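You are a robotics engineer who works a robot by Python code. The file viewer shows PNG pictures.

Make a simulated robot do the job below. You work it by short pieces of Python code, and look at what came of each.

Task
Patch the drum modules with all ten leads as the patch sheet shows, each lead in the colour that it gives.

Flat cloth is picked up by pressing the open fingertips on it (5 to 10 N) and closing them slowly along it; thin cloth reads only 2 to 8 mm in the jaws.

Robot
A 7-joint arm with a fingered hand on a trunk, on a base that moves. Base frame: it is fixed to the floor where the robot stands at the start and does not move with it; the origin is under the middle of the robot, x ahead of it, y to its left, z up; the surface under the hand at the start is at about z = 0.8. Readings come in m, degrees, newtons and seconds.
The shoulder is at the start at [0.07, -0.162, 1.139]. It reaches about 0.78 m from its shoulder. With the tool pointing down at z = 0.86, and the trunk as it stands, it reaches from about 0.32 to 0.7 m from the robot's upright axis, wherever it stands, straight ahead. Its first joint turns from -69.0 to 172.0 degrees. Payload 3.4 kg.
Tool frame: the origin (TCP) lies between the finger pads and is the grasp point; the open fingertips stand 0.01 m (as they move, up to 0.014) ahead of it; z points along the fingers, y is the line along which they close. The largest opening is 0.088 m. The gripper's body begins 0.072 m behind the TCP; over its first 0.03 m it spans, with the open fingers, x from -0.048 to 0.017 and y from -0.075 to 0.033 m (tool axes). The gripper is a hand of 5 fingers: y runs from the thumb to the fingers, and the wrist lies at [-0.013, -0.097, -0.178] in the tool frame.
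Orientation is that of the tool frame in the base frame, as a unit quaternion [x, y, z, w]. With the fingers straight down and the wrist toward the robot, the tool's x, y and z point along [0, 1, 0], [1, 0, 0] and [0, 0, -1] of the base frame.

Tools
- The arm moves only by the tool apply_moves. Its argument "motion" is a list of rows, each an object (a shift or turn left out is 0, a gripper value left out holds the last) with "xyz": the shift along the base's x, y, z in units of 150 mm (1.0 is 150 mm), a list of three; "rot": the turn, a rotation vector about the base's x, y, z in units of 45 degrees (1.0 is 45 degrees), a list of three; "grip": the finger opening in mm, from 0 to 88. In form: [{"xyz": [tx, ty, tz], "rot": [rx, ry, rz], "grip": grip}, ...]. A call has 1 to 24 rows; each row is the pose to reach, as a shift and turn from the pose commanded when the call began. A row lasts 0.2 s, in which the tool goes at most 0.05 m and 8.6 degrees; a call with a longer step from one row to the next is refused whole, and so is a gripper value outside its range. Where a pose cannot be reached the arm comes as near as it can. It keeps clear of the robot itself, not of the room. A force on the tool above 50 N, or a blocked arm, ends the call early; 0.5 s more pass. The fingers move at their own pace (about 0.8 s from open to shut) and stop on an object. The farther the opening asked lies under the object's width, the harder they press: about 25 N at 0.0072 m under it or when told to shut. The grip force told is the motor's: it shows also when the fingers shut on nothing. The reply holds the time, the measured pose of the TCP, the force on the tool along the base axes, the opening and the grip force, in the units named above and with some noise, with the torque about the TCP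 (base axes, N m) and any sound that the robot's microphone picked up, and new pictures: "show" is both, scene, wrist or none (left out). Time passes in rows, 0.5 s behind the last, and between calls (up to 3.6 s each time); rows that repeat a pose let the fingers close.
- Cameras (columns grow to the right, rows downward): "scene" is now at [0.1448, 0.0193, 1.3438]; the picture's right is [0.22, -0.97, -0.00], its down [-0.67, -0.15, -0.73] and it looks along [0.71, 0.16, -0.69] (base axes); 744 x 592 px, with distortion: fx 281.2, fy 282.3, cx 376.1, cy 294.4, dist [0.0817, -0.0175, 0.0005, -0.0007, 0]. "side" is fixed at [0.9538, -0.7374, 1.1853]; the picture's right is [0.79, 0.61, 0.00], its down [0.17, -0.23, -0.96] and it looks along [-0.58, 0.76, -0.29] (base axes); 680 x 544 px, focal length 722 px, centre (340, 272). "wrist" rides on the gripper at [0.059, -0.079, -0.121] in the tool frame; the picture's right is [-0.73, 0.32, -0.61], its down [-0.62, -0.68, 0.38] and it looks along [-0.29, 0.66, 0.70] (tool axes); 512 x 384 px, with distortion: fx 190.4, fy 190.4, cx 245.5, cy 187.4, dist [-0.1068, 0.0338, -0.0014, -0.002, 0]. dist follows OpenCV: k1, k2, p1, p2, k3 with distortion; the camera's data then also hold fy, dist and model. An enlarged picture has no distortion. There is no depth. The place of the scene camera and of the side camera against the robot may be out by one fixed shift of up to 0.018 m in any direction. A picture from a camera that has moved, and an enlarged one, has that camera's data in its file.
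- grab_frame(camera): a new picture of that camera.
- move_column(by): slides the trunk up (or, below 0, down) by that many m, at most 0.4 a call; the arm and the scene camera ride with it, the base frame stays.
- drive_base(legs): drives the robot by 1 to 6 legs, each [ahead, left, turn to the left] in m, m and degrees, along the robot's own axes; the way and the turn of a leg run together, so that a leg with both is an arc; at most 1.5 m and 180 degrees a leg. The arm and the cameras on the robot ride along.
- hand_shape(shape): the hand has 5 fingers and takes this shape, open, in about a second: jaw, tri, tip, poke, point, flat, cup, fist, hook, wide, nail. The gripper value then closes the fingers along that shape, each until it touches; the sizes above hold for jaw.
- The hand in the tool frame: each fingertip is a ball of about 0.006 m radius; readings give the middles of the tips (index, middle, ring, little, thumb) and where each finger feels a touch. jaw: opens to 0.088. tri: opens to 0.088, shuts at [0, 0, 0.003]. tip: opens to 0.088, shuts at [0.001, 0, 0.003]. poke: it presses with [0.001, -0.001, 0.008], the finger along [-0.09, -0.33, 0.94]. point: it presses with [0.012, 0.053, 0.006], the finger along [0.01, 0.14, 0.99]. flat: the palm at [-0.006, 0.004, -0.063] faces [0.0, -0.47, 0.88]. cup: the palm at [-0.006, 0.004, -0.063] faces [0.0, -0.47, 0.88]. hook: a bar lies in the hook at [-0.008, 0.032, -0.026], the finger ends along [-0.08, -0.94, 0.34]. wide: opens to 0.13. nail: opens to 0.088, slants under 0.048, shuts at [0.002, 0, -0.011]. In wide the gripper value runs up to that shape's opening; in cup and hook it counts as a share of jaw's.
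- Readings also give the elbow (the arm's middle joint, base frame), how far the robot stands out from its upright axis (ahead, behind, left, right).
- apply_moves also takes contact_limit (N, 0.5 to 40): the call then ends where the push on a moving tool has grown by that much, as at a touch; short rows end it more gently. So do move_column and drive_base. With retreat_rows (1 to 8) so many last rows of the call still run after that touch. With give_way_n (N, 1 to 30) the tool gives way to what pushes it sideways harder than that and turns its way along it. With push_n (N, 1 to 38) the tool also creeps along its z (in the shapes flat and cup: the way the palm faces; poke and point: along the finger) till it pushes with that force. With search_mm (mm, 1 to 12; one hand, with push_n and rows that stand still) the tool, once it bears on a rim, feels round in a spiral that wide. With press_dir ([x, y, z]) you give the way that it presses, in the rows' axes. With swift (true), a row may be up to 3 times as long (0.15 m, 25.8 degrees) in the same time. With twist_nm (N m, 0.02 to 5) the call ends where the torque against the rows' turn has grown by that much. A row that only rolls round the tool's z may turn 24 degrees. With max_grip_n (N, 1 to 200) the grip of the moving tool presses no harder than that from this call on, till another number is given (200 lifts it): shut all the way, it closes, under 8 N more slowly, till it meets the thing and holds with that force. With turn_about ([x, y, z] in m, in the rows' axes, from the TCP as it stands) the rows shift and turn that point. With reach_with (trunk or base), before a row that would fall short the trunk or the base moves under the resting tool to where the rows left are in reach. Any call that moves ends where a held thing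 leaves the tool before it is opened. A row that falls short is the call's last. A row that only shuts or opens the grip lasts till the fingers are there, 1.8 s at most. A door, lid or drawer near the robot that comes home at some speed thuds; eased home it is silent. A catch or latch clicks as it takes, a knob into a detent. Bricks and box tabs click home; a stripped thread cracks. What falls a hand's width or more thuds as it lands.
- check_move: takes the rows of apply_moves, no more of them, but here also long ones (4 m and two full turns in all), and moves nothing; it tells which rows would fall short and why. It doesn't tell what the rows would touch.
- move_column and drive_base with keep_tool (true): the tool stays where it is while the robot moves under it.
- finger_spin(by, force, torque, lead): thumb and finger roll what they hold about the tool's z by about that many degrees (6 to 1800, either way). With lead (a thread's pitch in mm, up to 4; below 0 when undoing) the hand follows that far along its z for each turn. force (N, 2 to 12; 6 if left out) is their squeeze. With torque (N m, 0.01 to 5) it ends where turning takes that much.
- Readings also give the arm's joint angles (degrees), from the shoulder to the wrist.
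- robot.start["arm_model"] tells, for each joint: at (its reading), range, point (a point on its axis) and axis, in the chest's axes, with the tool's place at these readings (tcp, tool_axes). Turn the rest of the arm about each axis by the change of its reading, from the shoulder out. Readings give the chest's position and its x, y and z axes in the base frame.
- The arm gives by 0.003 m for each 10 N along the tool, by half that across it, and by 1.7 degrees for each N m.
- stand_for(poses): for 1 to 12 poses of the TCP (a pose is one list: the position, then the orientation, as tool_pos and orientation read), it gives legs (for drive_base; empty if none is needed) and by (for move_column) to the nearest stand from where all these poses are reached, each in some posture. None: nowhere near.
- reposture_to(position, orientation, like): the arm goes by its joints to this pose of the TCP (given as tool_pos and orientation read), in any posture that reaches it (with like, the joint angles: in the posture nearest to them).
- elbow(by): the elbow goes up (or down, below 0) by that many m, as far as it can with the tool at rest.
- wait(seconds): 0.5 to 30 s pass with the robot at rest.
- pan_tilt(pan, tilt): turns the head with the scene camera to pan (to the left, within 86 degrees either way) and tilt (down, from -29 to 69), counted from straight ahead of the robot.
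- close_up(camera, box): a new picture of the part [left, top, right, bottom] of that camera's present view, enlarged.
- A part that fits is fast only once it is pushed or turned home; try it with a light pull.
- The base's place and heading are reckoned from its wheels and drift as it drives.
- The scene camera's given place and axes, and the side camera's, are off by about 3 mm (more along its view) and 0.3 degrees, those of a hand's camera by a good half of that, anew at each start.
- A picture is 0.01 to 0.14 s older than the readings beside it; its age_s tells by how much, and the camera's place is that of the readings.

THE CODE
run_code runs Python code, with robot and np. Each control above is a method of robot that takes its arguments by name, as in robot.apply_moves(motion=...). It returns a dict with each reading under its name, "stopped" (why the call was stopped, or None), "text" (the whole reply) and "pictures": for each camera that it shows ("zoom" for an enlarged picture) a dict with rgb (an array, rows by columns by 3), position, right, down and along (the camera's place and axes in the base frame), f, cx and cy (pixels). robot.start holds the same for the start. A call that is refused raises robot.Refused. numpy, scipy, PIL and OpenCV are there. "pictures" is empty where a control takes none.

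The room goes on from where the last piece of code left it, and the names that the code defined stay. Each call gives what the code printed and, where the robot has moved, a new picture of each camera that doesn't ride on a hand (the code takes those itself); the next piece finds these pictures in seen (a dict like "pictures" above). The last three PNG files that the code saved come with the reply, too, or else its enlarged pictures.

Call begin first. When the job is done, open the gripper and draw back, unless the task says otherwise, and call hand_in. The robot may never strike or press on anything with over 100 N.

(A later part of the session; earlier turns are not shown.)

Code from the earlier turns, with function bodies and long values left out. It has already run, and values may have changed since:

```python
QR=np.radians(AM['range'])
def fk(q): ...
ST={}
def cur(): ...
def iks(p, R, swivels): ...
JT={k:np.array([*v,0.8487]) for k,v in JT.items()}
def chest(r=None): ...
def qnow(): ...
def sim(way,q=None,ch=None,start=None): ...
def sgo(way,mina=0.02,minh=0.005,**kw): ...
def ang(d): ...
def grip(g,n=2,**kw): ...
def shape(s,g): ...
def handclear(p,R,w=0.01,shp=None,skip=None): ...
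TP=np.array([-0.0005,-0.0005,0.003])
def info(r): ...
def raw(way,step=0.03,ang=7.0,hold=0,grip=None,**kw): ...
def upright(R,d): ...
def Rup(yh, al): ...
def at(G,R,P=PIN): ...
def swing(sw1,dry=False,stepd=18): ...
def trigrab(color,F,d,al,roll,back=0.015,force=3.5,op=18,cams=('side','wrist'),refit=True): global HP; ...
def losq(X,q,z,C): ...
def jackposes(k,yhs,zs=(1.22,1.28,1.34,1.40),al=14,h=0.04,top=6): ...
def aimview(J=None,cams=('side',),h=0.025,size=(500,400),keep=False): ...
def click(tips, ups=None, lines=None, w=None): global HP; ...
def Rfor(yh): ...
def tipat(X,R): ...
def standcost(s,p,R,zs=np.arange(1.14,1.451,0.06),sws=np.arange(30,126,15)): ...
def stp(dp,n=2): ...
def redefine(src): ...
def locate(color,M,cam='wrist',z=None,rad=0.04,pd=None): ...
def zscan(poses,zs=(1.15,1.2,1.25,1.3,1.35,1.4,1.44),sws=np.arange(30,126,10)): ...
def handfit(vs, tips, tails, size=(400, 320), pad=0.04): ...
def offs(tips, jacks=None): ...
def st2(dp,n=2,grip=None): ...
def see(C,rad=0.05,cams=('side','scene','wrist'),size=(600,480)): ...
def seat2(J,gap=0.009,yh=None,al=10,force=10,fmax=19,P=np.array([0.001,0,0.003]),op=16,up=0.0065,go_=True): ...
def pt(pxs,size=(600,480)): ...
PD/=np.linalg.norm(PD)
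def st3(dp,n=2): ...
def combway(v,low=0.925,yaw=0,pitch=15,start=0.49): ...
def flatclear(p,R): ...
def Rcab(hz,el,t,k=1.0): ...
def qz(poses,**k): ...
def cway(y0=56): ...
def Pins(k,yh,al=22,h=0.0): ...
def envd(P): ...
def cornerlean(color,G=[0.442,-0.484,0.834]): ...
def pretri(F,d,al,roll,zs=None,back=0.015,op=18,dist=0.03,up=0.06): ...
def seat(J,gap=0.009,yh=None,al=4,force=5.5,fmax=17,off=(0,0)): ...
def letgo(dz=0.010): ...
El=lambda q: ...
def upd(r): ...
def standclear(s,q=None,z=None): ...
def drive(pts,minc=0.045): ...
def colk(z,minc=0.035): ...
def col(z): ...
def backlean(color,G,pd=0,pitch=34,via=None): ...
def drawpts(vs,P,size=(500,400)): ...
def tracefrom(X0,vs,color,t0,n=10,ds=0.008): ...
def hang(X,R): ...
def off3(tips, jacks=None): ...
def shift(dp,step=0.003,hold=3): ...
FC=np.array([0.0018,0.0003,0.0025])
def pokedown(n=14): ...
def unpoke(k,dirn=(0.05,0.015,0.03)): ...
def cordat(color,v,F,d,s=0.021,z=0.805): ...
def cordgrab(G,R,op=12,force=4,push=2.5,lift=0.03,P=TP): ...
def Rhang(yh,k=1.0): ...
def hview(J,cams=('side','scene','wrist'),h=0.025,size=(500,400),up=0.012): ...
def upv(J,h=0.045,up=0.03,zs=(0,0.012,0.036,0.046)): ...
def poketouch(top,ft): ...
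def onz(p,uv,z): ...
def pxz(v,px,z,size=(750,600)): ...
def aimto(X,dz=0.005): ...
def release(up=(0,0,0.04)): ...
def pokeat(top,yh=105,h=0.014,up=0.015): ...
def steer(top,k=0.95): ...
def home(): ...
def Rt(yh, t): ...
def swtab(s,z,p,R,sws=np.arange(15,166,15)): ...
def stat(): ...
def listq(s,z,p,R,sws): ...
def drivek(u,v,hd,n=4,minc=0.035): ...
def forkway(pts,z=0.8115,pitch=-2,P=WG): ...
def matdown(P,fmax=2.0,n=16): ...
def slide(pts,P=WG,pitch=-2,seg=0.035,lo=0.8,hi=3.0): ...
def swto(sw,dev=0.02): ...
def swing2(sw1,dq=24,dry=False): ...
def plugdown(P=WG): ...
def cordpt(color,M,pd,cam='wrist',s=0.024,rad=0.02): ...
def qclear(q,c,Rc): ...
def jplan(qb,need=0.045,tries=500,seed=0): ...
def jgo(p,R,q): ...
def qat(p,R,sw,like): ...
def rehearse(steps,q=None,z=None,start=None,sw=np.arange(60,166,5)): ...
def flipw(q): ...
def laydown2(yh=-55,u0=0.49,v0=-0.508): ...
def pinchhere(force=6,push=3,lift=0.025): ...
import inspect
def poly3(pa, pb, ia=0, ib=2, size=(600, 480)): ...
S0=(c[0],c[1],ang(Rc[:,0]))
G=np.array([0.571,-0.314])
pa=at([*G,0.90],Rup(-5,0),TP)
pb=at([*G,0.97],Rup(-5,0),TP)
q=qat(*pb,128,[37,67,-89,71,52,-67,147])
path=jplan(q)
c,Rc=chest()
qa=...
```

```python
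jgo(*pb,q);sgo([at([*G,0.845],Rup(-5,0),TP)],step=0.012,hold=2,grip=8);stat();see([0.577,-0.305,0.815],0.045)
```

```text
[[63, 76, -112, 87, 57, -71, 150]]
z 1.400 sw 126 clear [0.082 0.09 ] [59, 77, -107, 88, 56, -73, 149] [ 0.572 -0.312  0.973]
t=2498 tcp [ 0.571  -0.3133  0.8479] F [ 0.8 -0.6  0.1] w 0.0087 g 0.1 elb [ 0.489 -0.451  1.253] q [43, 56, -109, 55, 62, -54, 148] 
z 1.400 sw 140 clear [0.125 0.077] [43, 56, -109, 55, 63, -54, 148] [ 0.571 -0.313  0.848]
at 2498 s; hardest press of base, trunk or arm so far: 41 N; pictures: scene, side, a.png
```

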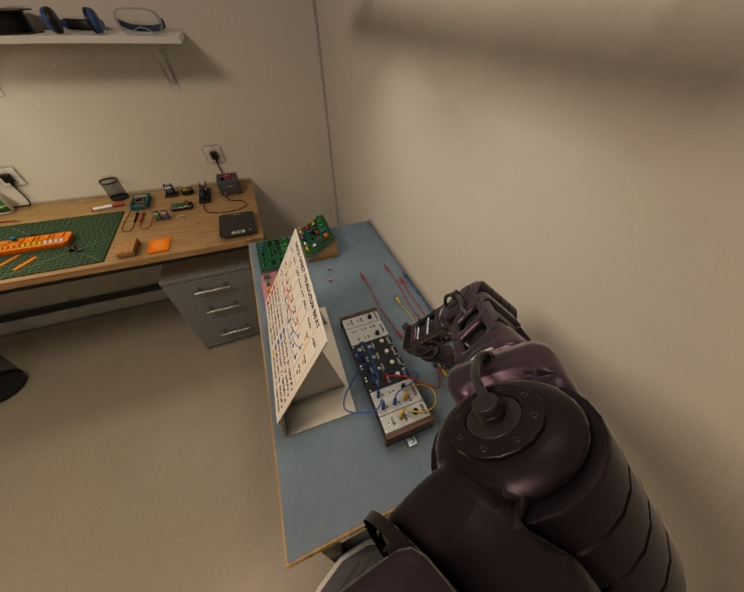

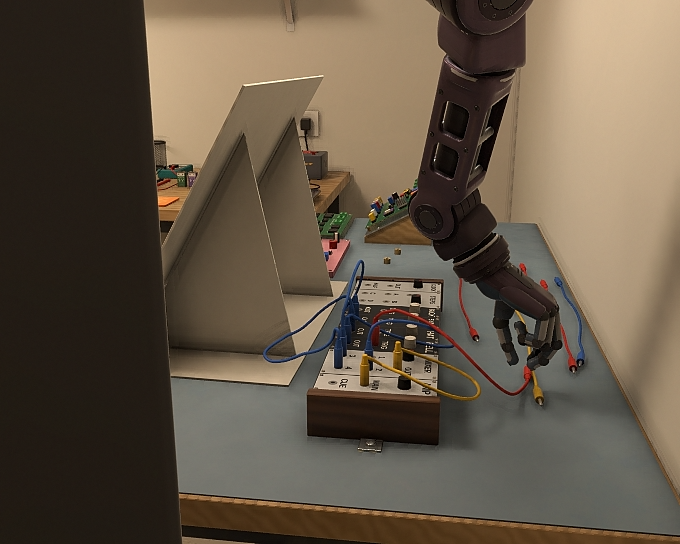

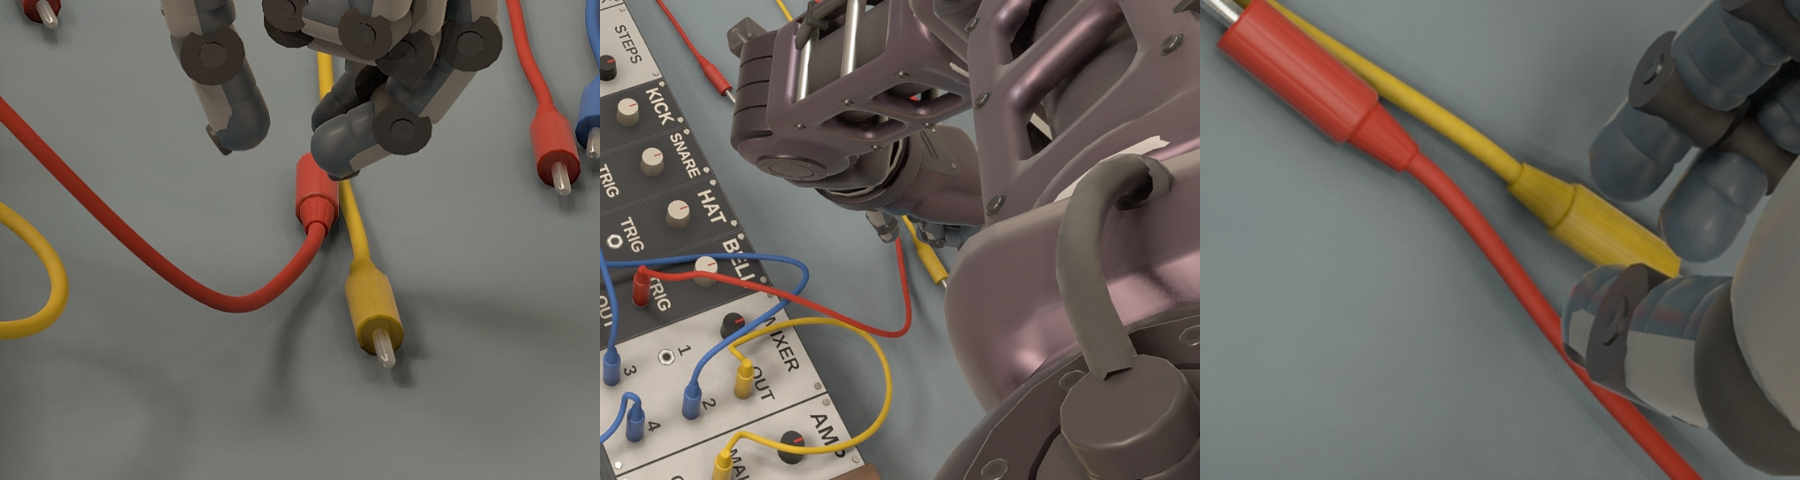

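```python
print(pt([(318,228),None,(1414,160)]),pt([(360,262),None,(1515,175)]))
C3=poly3([(1414,160),(1445,188),(1485,240),(1520,290),(1560,345),(1660,445)],[(318,228),(308,252),(283,283),(260,299),(238,303),(205,292),(160,258)],2,0)
print(np.cumsum(np.linalg.norm(np.diff(C3,axis=0),axis=1)).round(4))
for q_ in [(1414,160),(1515,175),(1570,205),(1660,275)]: print(pxz(ST['vs'][2],(q_[0]-1200,q_[1]),0.807,(600,480)))
print(ST['r']['fingertips'])
```

```text
(array([ 0.5825, -0.2878,  0.8099]), array([0.6, 0.6])) (array([ 0.5899, -0.3046,  0.81  ]), array([0.6, 0.6]))
[ 0.5824 -0.2882  0.8085] [0. 0.]
[ 0.581  -0.2945  0.8093] [0. 0.]
[ 0.5774 -0.3043  0.809 ] [0. 0.]
[ 0.5735 -0.3133  0.8088] [0. 0.]
[ 0.5689 -0.3229  0.8099] [0. 0.]
[ 0.5607 -0.3423  0.8165] [0. 0.]
[0.0066 0.017  0.0268 0.0375 0.0596]
[ 0.5833 -0.2886  0.807 ]
[ 0.591  -0.3056  0.807 ]
[ 0.5921 -0.3173  0.807 ]
[ 0.5906 -0.3388  0.807 ]
[[0.0072, 0.0105, 0.0043], [-0.0081, 0.01, 0.0031], [-0.0209, -0.0055, -0.0461], [-0.0311, -0.0073, -0.0509], [0.0003, -0.0118, 0.0013]]
at 2498 s; hardest press of base, trunk or arm so far: 41 N; pictures: none, as the robot has not moved
```

```python
R=Rup(-12,0);grip(12,3)
sgo([at([0.5685,-0.318,0.83],R,TP),at([0.5685,-0.318,0.819],R,TP)],step=0.006,quiet=True,minh=-0.003,hold=1)
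r=raw([at([0.5675,-0.318,0.8135],R,TP),at([0.560,-0.3165,0.811],R,TP),at([0.548,-0.314,0.8105],R,TP)],step=0.0015,contact_limit=2,hold=1);info(r);print(r['stopped'],cur()[0]+R@TP)
see([0.56,-0.305,0.812],0.045,cams=('side','wrist'),size=(750,600))
```

```text
w 0.0124 g 0.1 F [-1.3  1.1  0.9] tips [[6.7, 12.6, 3.3], [-6.7, 11.5, 4.1], [0.8, -13.8, 1.9]] touch [None, [-7.6, 25.5, 2.3], None]  stopped in row 8: the force on the tool changed by as much as was asked; the commanded pose now lies on the row's line, as far along as the tool got
stopped in row 8: the force on the tool changed by as much as was asked; the commanded pose now lies on the row's line, as far along as the tool got [ 0.5651 -0.3171  0.8128]
at 2502 s; hardest press of base, trunk or arm so far: 41 N; pictures: scene, side, a.png
```

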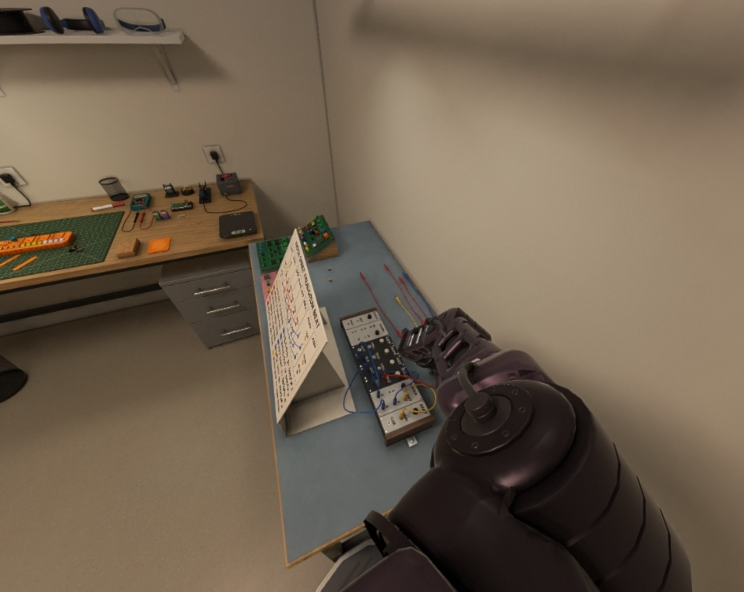

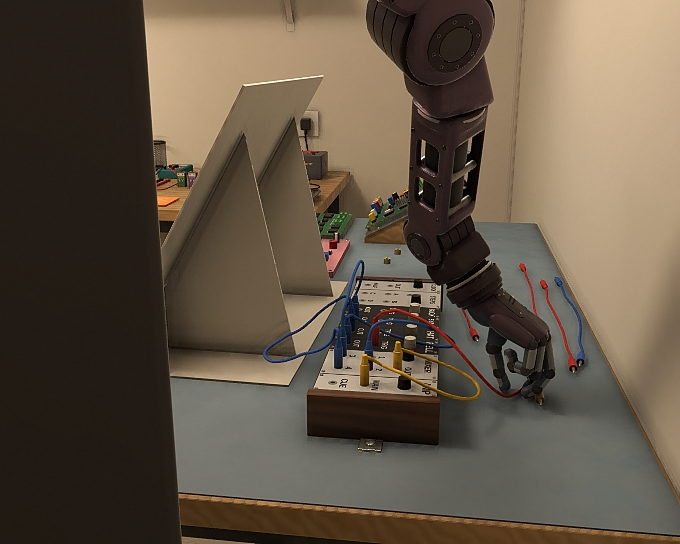

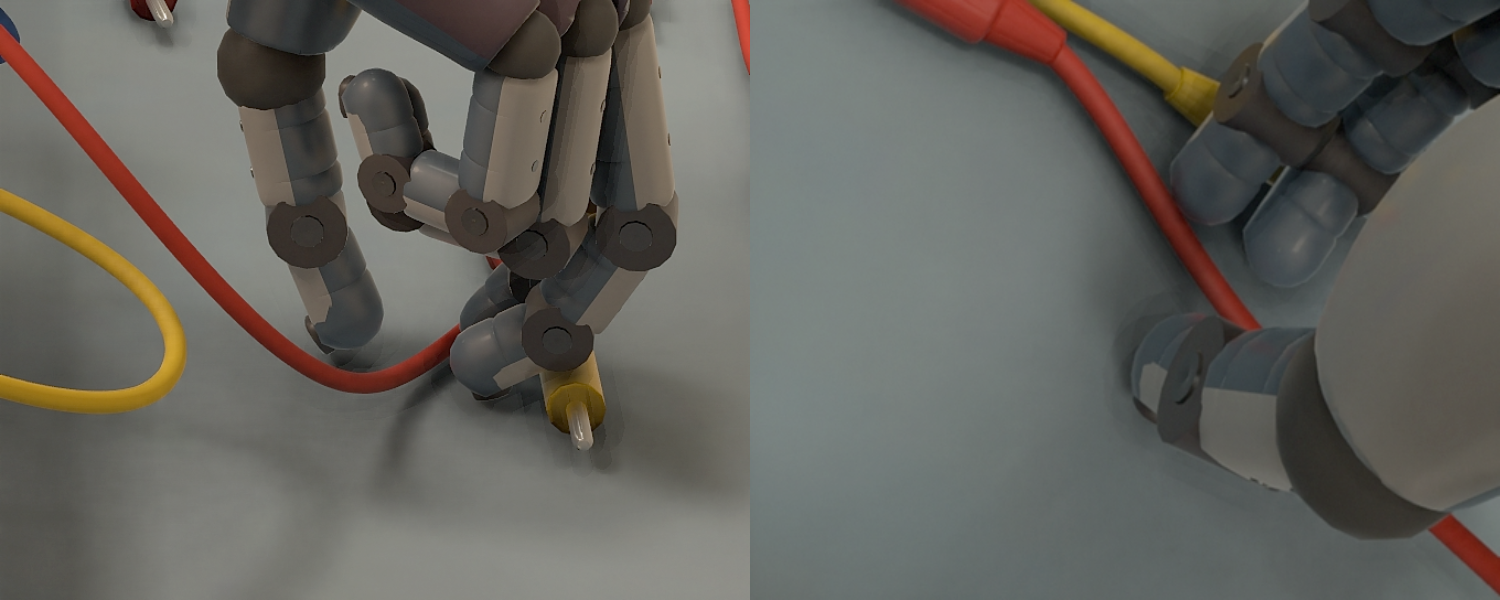

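```python
r=raw([at([0.563,-0.317,0.814],R,TP),at([0.554,-0.315,0.8135],R,TP),at([0.546,-0.3135,0.811],R,TP)],step=0.0015,contact_limit=3,hold=1);info(r);print(r['stopped'],cur()[0]+R@TP)
see([0.555,-0.305,0.812],0.045,cams=('side','wrist'),size=(750,600))
```

```text
w 0.0146 g 0.0 F [-0.1 -0.4 -0.2] tips [[7.0, 11.7, 3.5], [-7.6, 11.9, 2.6], [0.8, -13.8, 1.9]] touch [None, None, None]  stopped in row 13: the force on the tool changed by as much as was asked; the commanded pose now lies on the row's line, as far along as the tool got
stopped in row 13: the force on the tool changed by as much as was asked; the commanded pose now lies on the row's line, as far along as the tool got [ 0.5519 -0.3157  0.8129]
at 2506 s; hardest press of base, trunk or arm so far: 41 N; pictures: scene, side, a.png
```

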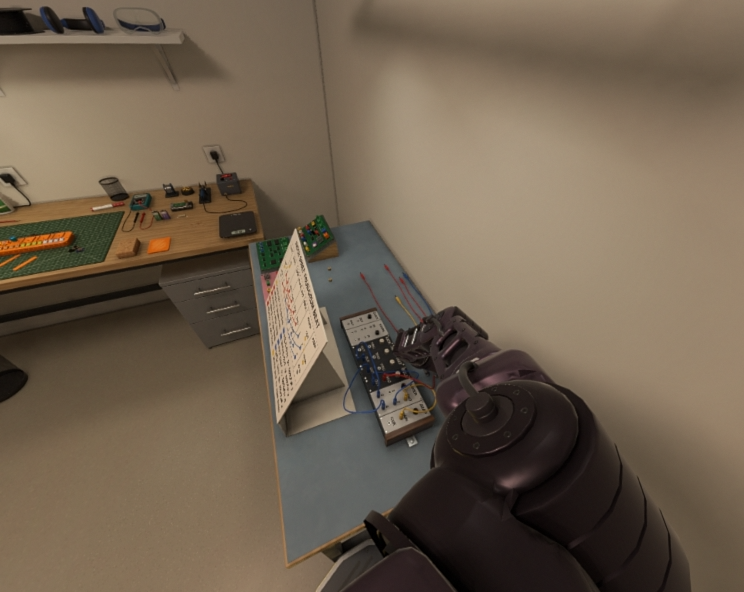

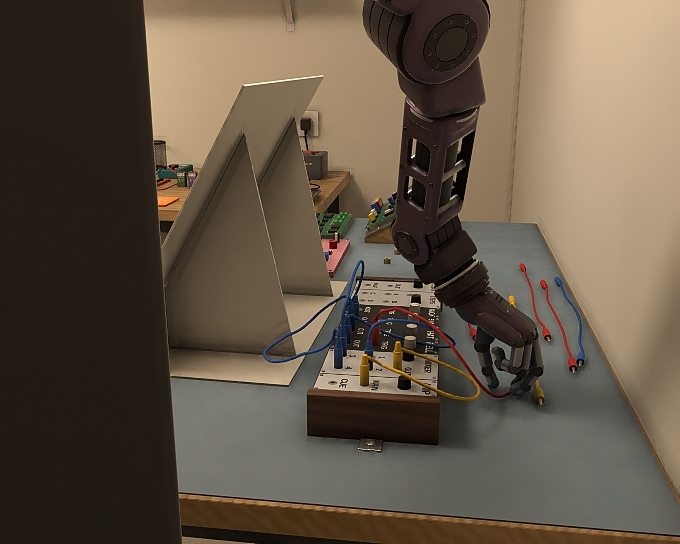

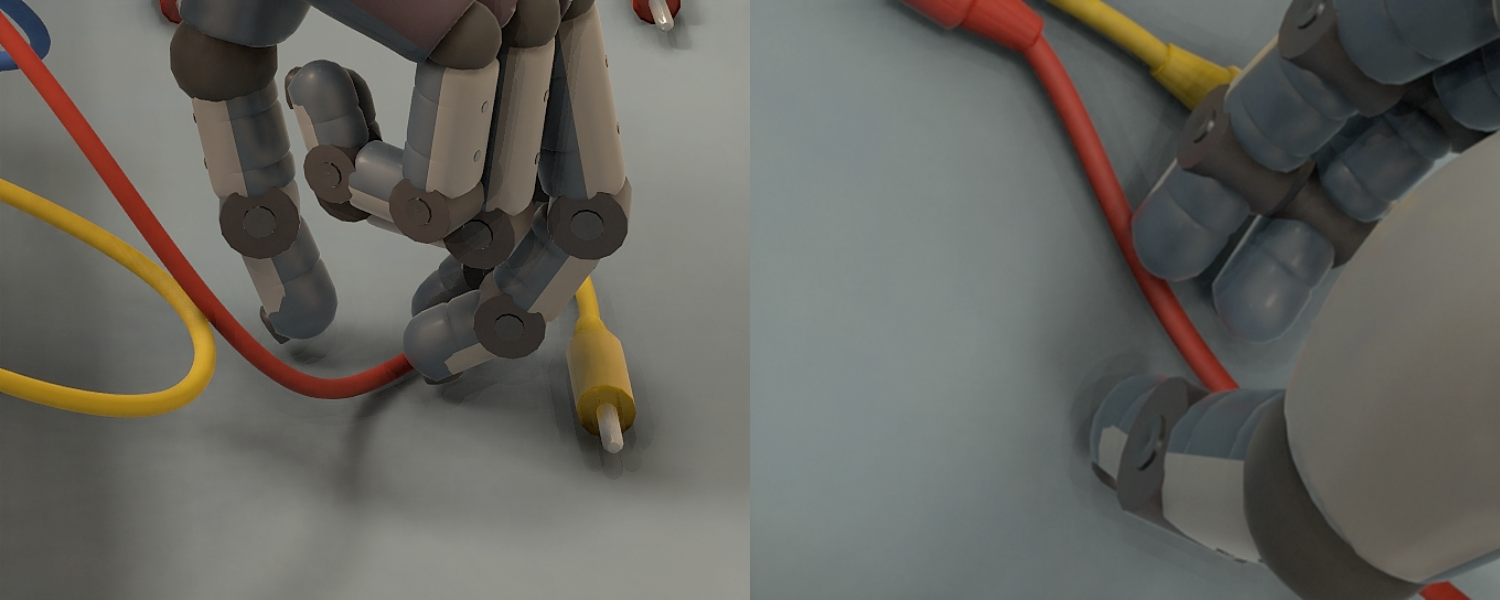

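```python
shift([0.0025,-0.0005,0],step=0.001,hold=1);pinchhere(force=6,push=3,lift=0.022)
see(cur()[0]+[0.005,0.015,-0.012],0.05,cams=('side','wrist'),size=(750,600))
```

```text
touch [ 0.5538 -0.3145  0.8134] True
w 0.0002 g 6.0 F [-0.3 -0.5  2.2] tips [[6.8, -0.4, 2.3], [-5.5, 0.0, 4.4], [0.1, -2.6, 2.6]] touch [None, None, None]  
w 0.0002 g 5.7 F [ 0.1 -0.2 -0.1] tips [[7.4, 0.1, 3.4], [-8.1, 1.3, 2.6], [-1.5, -1.7, 3.5]] touch [None, None, None]
at 2512 s; hardest press of base, trunk or arm so far: 41 N; pictures: scene, side, a.png
```

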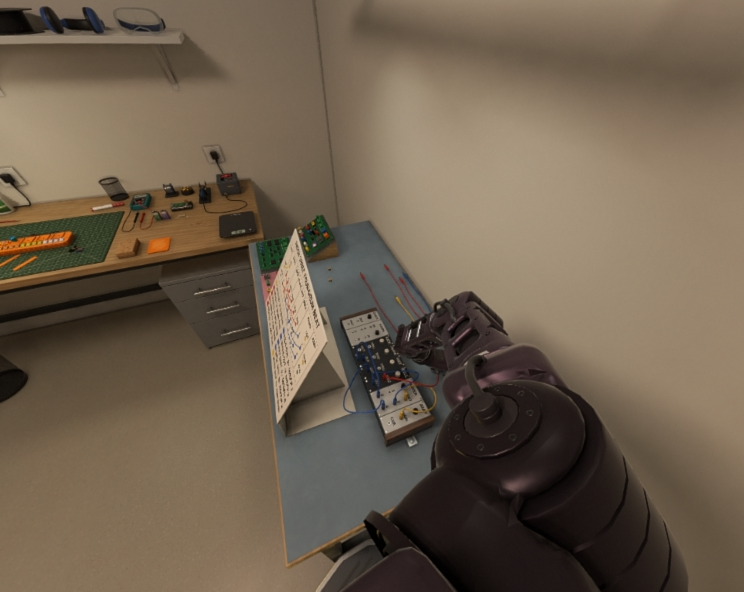

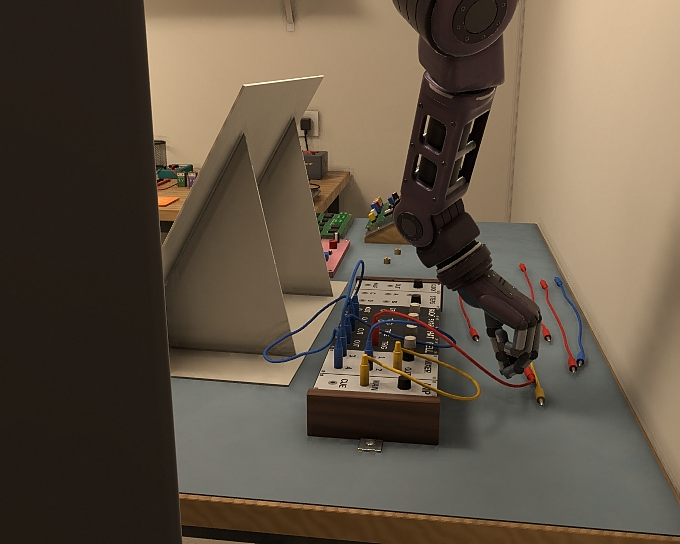

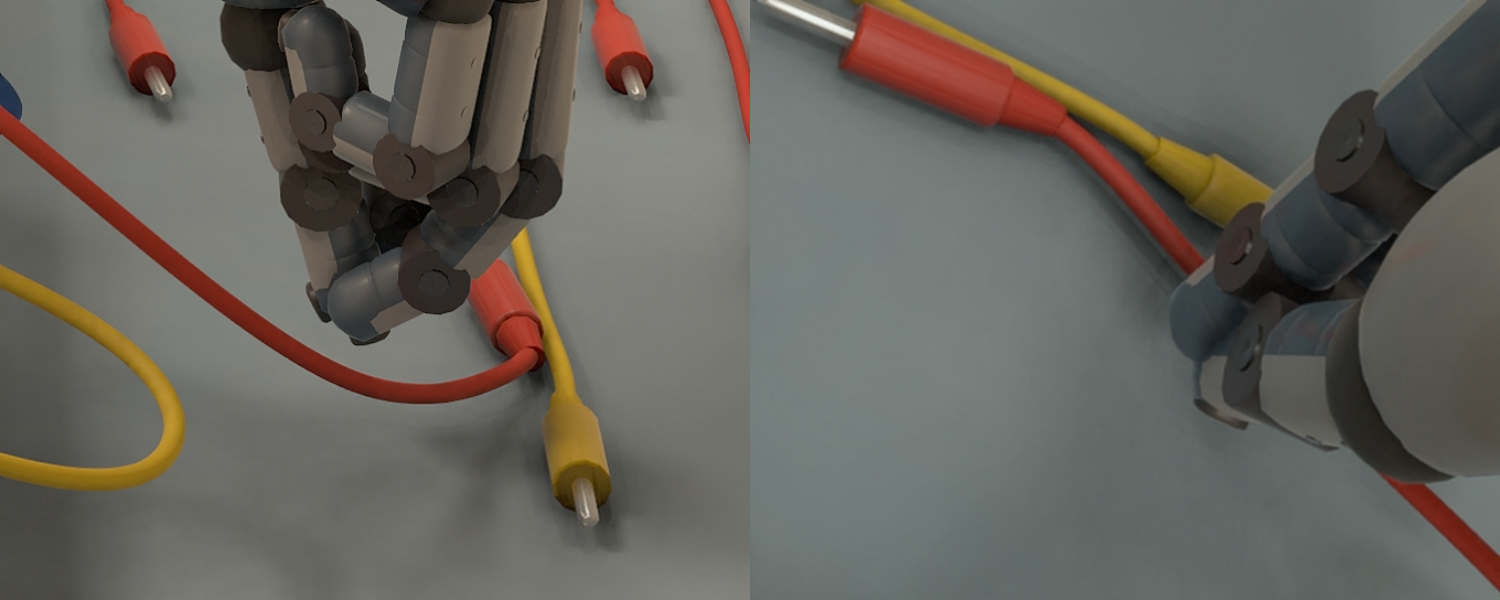

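```python
print('sw   ',' '.join('%6d'%s for s in np.arange(15,166,15)))
for (u,v) in [(0.54,-0.12),(0.54,-0.25),(0.55,-0.36)]:
  for yh in (150,165,180):
    p,R=at([u,v,0.808],Rup(yh,0),TP);print((u,v),yh,handclear(p+[0,0,0.002],R,0.012,'tri')[1:],'wrist',(p+R@np.array([-0.013,-0.097,-0.178])).round(3))
    for z in (1.1,1.2,1.3,1.4): print(z,swtab(S0,z,p,R))
```

```text
sw        15     30     45     60     75     90    105    120    135    150    165
(0.54, -0.12) 150 [(28.1, 'case', [7, 25, -37]), (30.2, 'wall', [-13, -97, -178])] wrist [ 0.63  -0.157  0.989]
1.1   --     --     --     --     --     --     --     --     --     --     --  
1.2   --     --     --     --     --     --     --     --     --     --     --  
1.3   --     --     --     --     --     --     --     --     --     --     --  
1.4   --     --     --     --     --     --     --     --     --     --     --  
(0.54, -0.12) 165 [(23.6, 'wall', [-13, -97, -178]), (26.3, 'case', [-9, 30, -23])] wrist [ 0.636 -0.133  0.989]
1.1   --     --     --     --     --     --     --     --     --     --     --  
1.2   --     --     --     --     --     --     --     --     --     --     --  
1.3   --     --     --     --     --     --     --     --     --     --     --  
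1.4   --     --     --     --     --     --     --     --     --     --     --  
(0.54, -0.12) 180 [(23.0, 'case', [-9, 30, -23]), (23.5, 'wall', [-13, -97, -178])] wrist [ 0.637 -0.108  0.989]
1.1   --     --     --     --     --     --     --     --     --     --     --  
1.2   --     --     --     --     --     --     --     --     --     --     --  
1.3   --     --     --     --     --     --     --     --     --     --     --  
1.4   --     --     --     --     --     --     --     --     --     --     --  
(0.54, -0.25) 150 [(28.1, 'case', [7, 25, -37]), (30.2, 'wall', [-13, -97, -178])] wrist [ 0.63  -0.287  0.989]
1.1   --     --     --     --    34/ 8  33/17  33/12  34/30  35/34  38/31  41/22
1.2   --     --     --    40/ 6  38/14  36/21  36/27  36/32  37/34   --     --  
1.3   --     --     --     --     --     --     --     --     --     --     --  
1.4   --     --     --     --     --     --     --     --     --     --     --  
(0.54, -0.25) 165 [(23.6, 'wall', [-13, -97, -178]), (26.3, 'case', [-9, 30, -23])] wrist [ 0.636 -0.263  0.989]
1.1   --     --     --     --     --    29/ 5  29/12  30/ 3  31/18  33/16  36/12
1.2   --     --     --     --    34/ 3  33/ 8  33/13  33/17  34/19  35/10   --  
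1.3   --     --     --     --     --     --     --     --     --     --     --  
1.4   --     --     --     --     --     --     --     --     --     --     --  
(0.54, -0.25) 180 [(23.0, 'case', [-9, 30, -23]), (23.5, 'wall', [-13, -97, -178])] wrist [ 0.637 -0.238  0.989]
1.1   --     --     --     --     --     --     --    32/ 4   --    35/ 0  37/ 0
1.2   --     --     --     --     --     --     --     --    38/ 1  39/ 1  39/ 1
1.3   --     --     --     --     --     --     --     --     --     --     --  
1.4   --     --     --     --     --     --     --     --     --     --     --  
(0.55, -0.36) 150 [(20.2, 'wall', [-13, -97, -178]), (38.0, 'case', [7, 25, -37])] wrist [ 0.64  -0.397  0.989]
1.1   --     --     --     --    23/ 7  15/18   9/28  12/35  22/36  25/34  28/30
1.2   --     --     --    29/ 2  26/13  23/18  21/ 7  18/ 0  22/14  24/47  27/31
1.3   --     --    35/ 2  32/10  30/18  28/26  26/34  25/40  26/43  26/43  28/25
1.4   --     --     --     --     --     --     --     --     --     --     --  
(0.55, -0.36) 165 [(13.6, 'wall', [-13, -97, -178]), (36.3, 'case', [-9, 30, -23])] wrist [ 0.646 -0.373  0.989]
1.1   --     --     --     --     --    16/ 8  12/18  15/26  17/31  20/33  23/31
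1.2   --     --     --     --    20/ 3  18/13  17/15  17/ 2  17/ 8  19/36  22/16
1.3   --     --     --    27/ 1  24/ 9  23/16  22/22  21/27  21/30  22/32  24/24
1.4   --     --     --     --     --     --     --     --     --     --     --  
(0.55, -0.36) 180 [(13.5, 'wall', [-13, -97, -178]), (33.0, 'case', [-9, 30, -23])] wrist [ 0.647 -0.348  0.989]
1.1   --     --     --     --     --     --    15/ 8  16/15  18/21  20/23  23/22
1.2   --     --     --     --     --    19/ 4  18/12  18/19  18/ 7  20/10  23/ 2
1.3   --     --     --     --    25/ 0  24/ 6  23/12  23/16  23/19  24/21  25/20
1.4   --     --     --     --     --     --     --     --     --     --     --
at 2512 s; hardest press of base, trunk or arm so far: 41 N; pictures: none, as the robot has not moved
```

```python
grip(14,3);sgo([at([0.563,-0.345,0.85],R,TP)],step=0.008,hold=2,quiet=True)
see([0.57,-0.32,0.812],0.05,cams=('side','wrist'),size=(750,600))
```

```text
Traceback (most recent call last):
  File "code468", line 1, in <module>
    grip(14,3);sgo([at([0.563,-0.345,0.85],R,TP)],step=0.008,hold=2,quiet=True)
               ~~~^^^^^^^^^^^^^^^^^^^^^^^^^^^^^^^^^^^^^^^^^^^^^^^^^^^^^^^^^^^^^
  File "code24", line 5, in sgo
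    raise RuntimeError('unsafe path %s'%s)
RuntimeError: unsafe path {'q': array([  27.,   64., -143.,   17.,  164.,  -77.,  172.]), 'arm': -0.09, 'hand': -0.135, 'marg': 0, 'err': 0.3915, 'jump': 14, 'sw': -154}
at 2516 s; hardest press of base, trunk or arm so far: 41 N; pictures: scene, side
```

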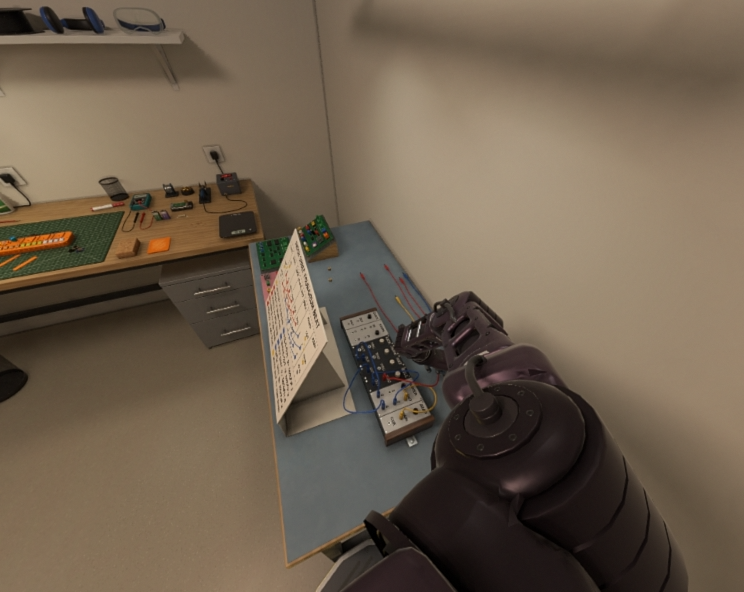

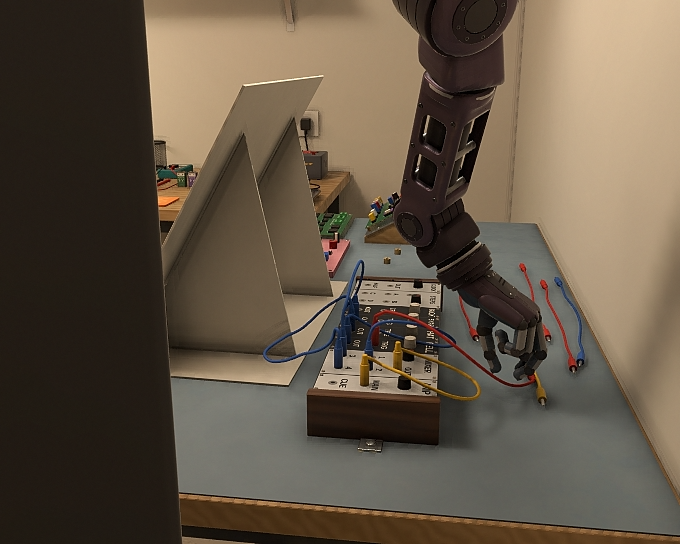

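```python
R=Rup(-12,0);sgo([at([0.563,-0.345,0.85],R,TP)],step=0.008,hold=2,quiet=True);stat()
see([0.57,-0.32,0.812],0.05,cams=('side','wrist'),size=(750,600))
```

```text
z 1.402 sw 138 clear [0.13  0.077] [41, 60, -106, 64, 61, -59, 158] [ 0.565 -0.346  0.852]
at 2517 s; hardest press of base, trunk or arm so far: 41 N; pictures: scene, side, a.png
```

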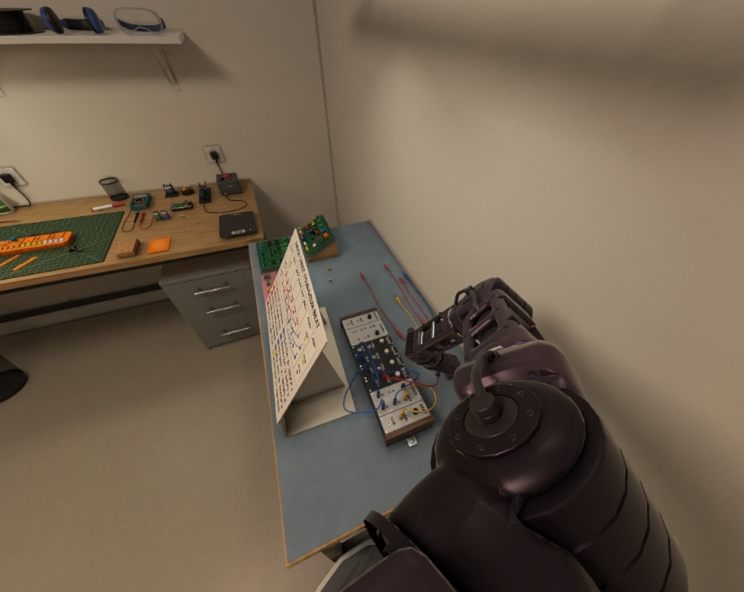

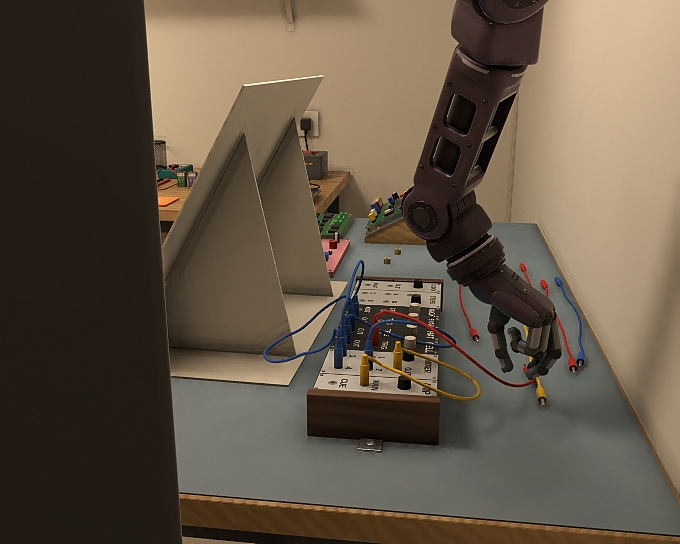

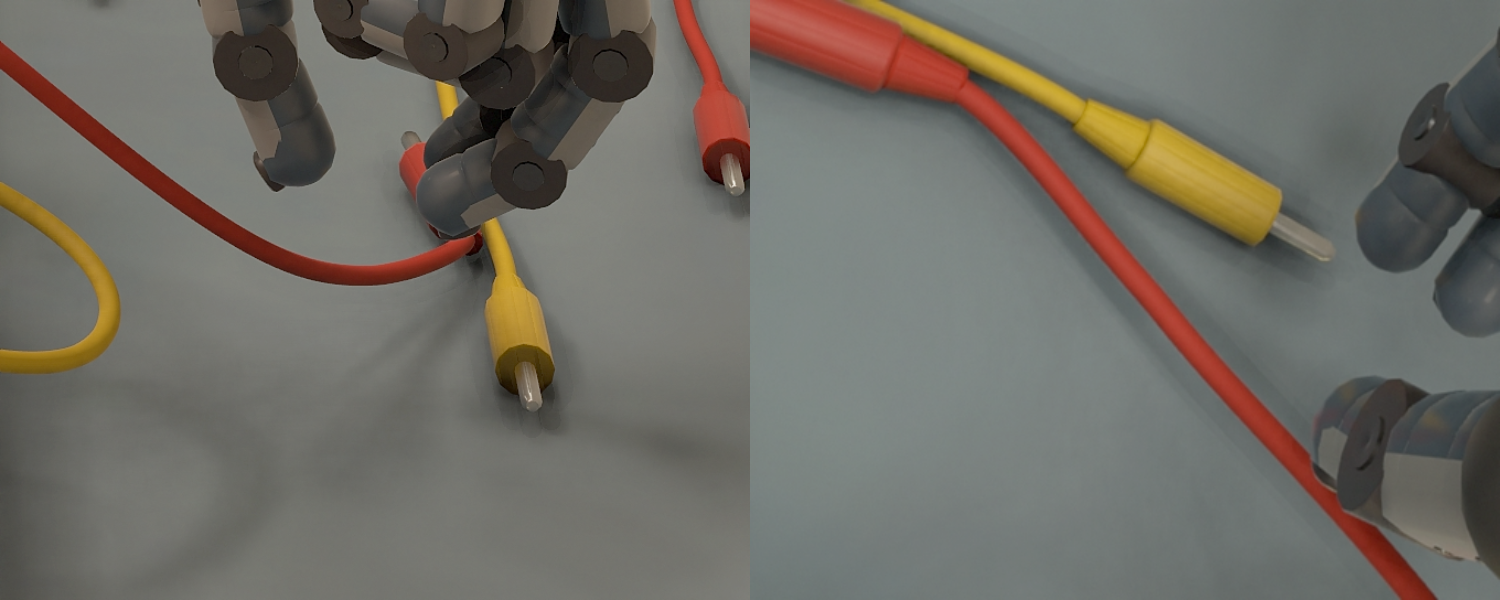

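```python
sz=(750,600)
C3=poly3([(962,90),(1000,122),(1050,180),(1110,253),(1170,322),(1240,400),(1310,478),(1420,590)],[(476,241),(455,252),(410,269),(360,276),(310,268),(250,245),(190,205),(100,130)],1,0,size=sz)
print(np.cumsum(np.linalg.norm(np.diff(C3,axis=0),axis=1)).round(4))
for q_ in [(1080,112),(1140,148),(1268,215),(1333,252)]: print(pxz(ST['vs'][1],(q_[0]-750,q_[1]),0.807))
```

```text
[ 0.5882 -0.2871  0.8073] [0. 0.]
[ 0.5855 -0.2934  0.8092] [0. 0.]
[ 0.58   -0.3027  0.8112] [0. 0.]
[ 0.5727 -0.3136  0.8144] [0. 0.]
[ 0.5657 -0.3239  0.8183] [0. 0.]
[ 0.5575 -0.3348  0.8241] [0. 0.]
[ 0.5494 -0.3446  0.8309] [0.1 0.1]
[ 0.5383 -0.3575  0.8422] [0. 0.]
[0.0072 0.0181 0.0317 0.0447 0.0595 0.0739 0.0944]
[ 0.594  -0.3039  0.807 ]
[ 0.5933 -0.3145  0.807 ]
[ 0.5933 -0.3384  0.807 ]
[ 0.5928 -0.3517  0.807 ]
at 2517 s; hardest press of base, trunk or arm so far: 41 N; pictures: none, as the robot has not moved
```

```python
R=Rup(-21,0);G=np.array([0.5727,-0.3136,0.8150])
way=[at(G+[0,0,0.03],R,TP),at(G+[0,0,0.004],R,TP)];print(sim(way))
sgo(way,step=0.006,quiet=True,minh=-0.003,hold=1,grip=12)
r=raw([at(G,R,TP)],step=0.001,hold=2);info(r)
see(G,0.035,cams=('side','wrist'),size=(750,600))
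```

```text
{'q': array([ 36.,  40., -98.,  19.,  80., -56., 133.]), 'arm': 0.099, 'hand': 0.056, 'marg': 17, 'err': 0.0, 'jump': 22, 'sw': 134}
w 0.0126 g 0.1 F [0.8 1.5 0.1] tips [[7.9, 12.1, 2.7], [-7.0, 12.4, 3.2], [-0.5, -13.0, 2.0]] touch [None, None, None]
at 2523 s; hardest press of base, trunk or arm so far: 41 N; pictures: scene, side, a.png
```

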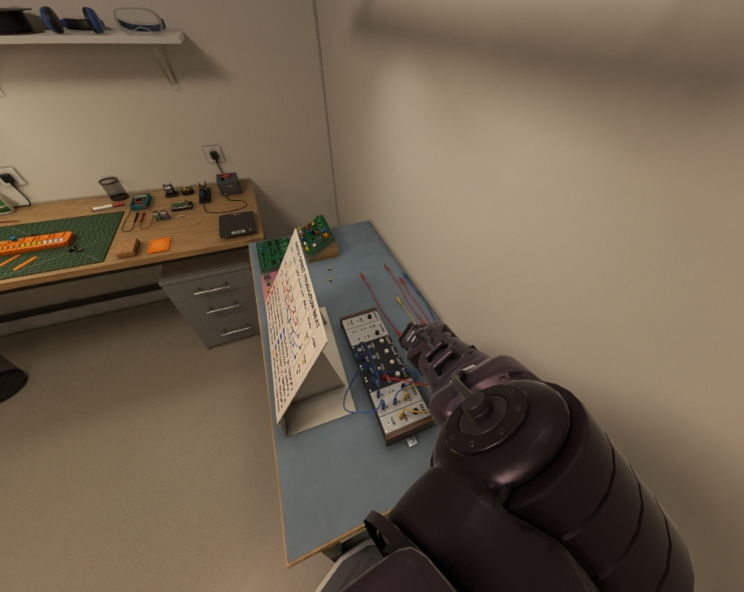

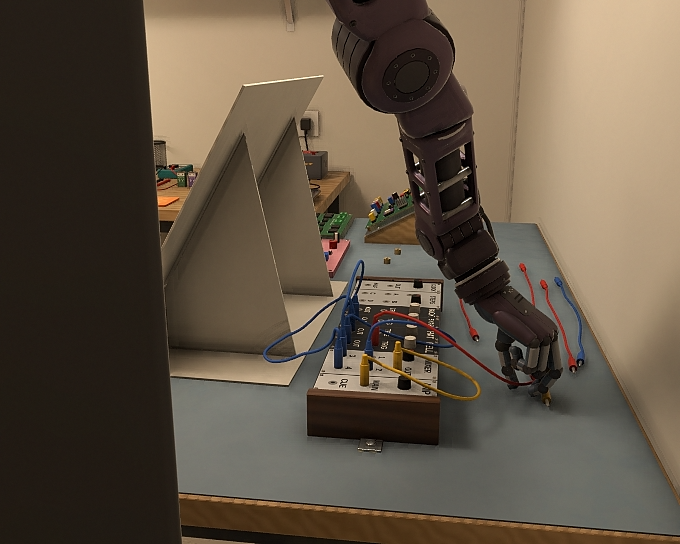

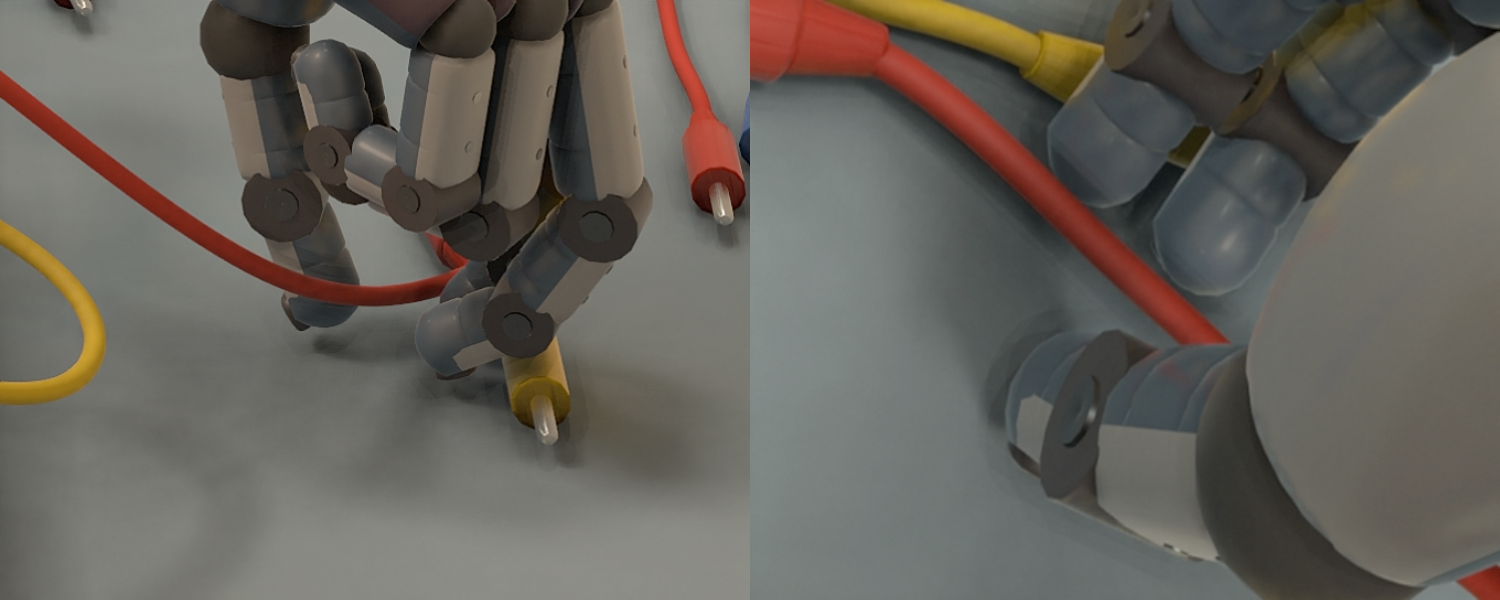

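```python
shift([0.001,-0.0004,0.0008],step=0.001,hold=1)
r=grip(0,7,max_grip_n=6);info(r)
p,_=ST['cmd'];r=raw([(p+[-0.004,0.004,0.03],R)],step=0.006,hold=1);info(r);stat()
see(cur()[0]+[0.005,0.015,-0.012],0.05,cams=('side','wrist'),size=(750,600))
```

```text
w 0.0000 g 5.7 F [ 0.2  0.2 -0.5] tips [[6.7, 3.3, 4.2], [-6.8, 3.6, 5.9], [-1.4, -5.9, 4.2]] touch [None, None, None]  
w 0.0000 g 6.2 F [ 1.2  0.2 -0.7] tips [[6.9, 2.1, 2.9], [-6.8, 3.6, 5.9], [-0.7, -7.4, 3.6]] touch [None, None, None]  
z 1.402 sw 132 clear [0.126 0.077] [40, 51, -99, 43, 72, -61, 146] [ 0.571 -0.31   0.848]
at 2528 s; hardest press of base, trunk or arm so far: 41 N; pictures: scene, side, a.png
```

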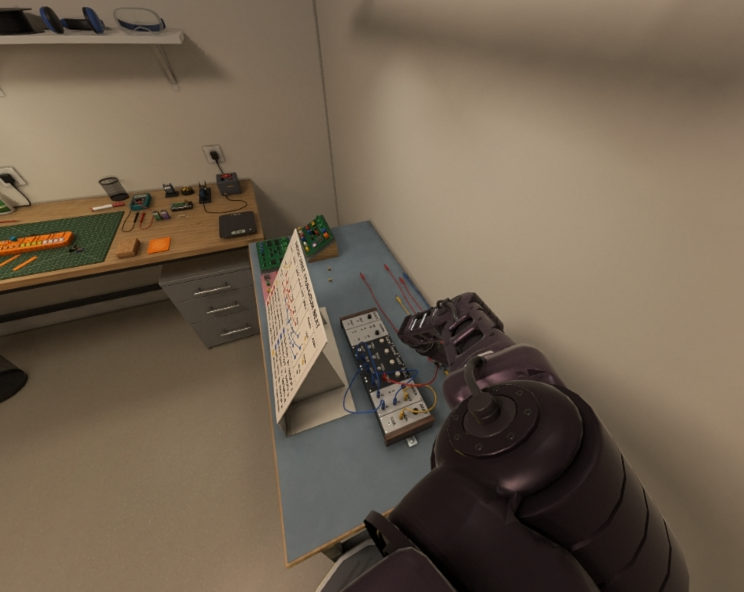

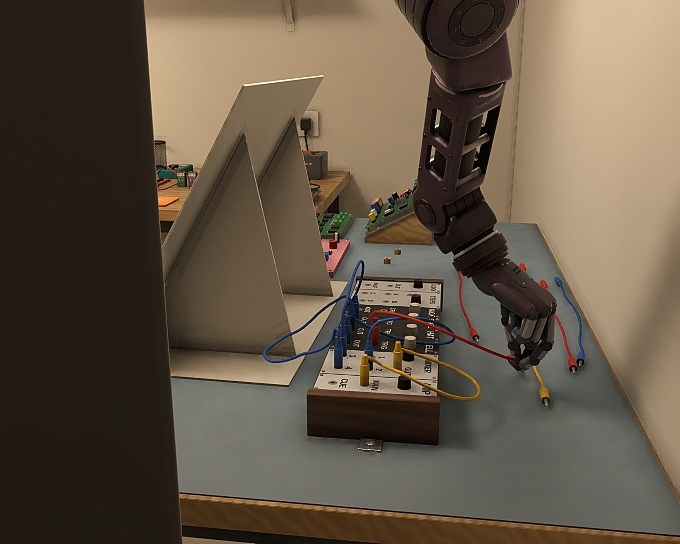

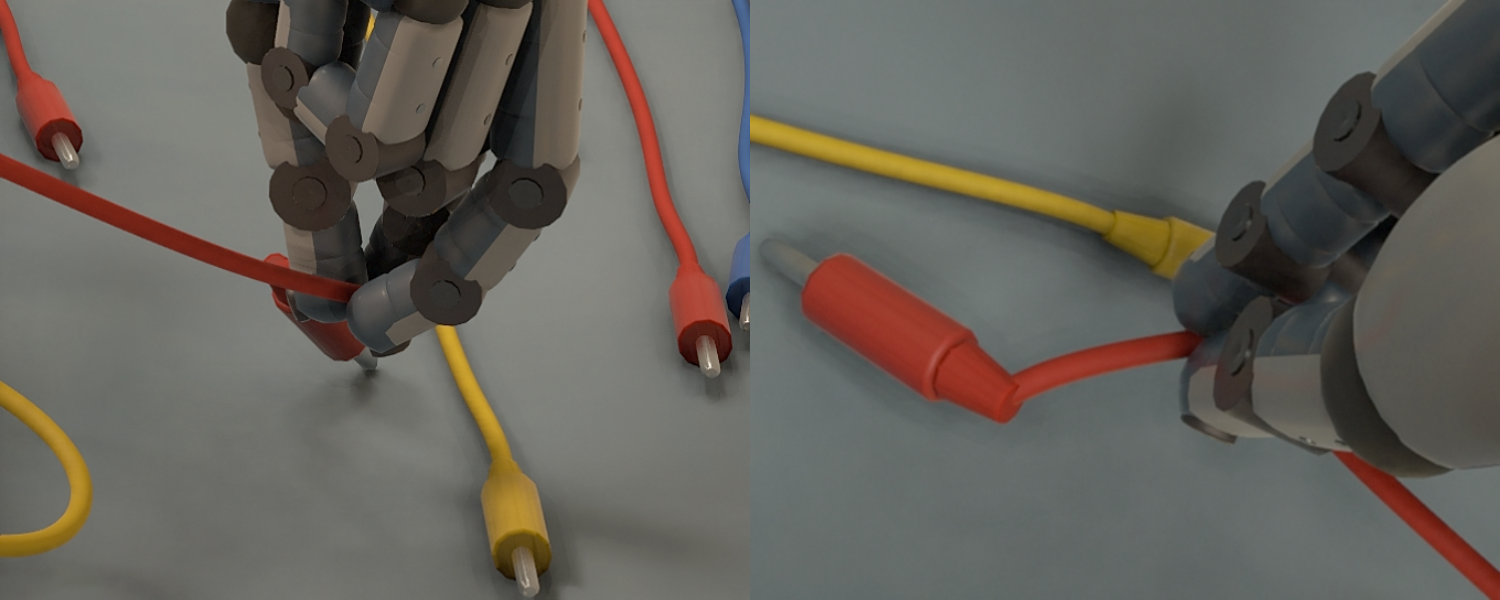

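```python
J=JT['B'];print(J)
way=[at([0.56,-0.295,0.90],Rup(-12,0),TP),at([0.52,-0.215,0.955],Rup(25,0),TP),at([0.455,-0.15,0.96],Rup(60,0),TP)]
print(sim(way));sgo(way,step=0.008,ang=3,hold=3);stat()
see(cur()[0]+[-0.025,0.0,-0.04],0.075)
```

```text
[ 0.399  -0.1355  0.8487]
{'q': array([  63.,   60., -107.,   66.,   41.,  -41.,  101.]), 'arm': 0.109, 'hand': 0.096, 'marg': 15, 'err': 0.0, 'jump': 12, 'sw': 121}
t=2536 tcp [ 0.4555 -0.1496  0.9629] F [-0.1 -0.1  0.2] w 0.0000 g 5.9 elb [ 0.493 -0.421  1.317] q [63, 61, -108, 67, 40, -42, 102] 
z 1.402 sw 121 clear [0.108 0.097] [63, 61, -108, 67, 40, -42, 102] [ 0.455 -0.15   0.963]
at 2536 s; hardest press of base, trunk or arm so far: 41 N; pictures: scene, side, a.png
```

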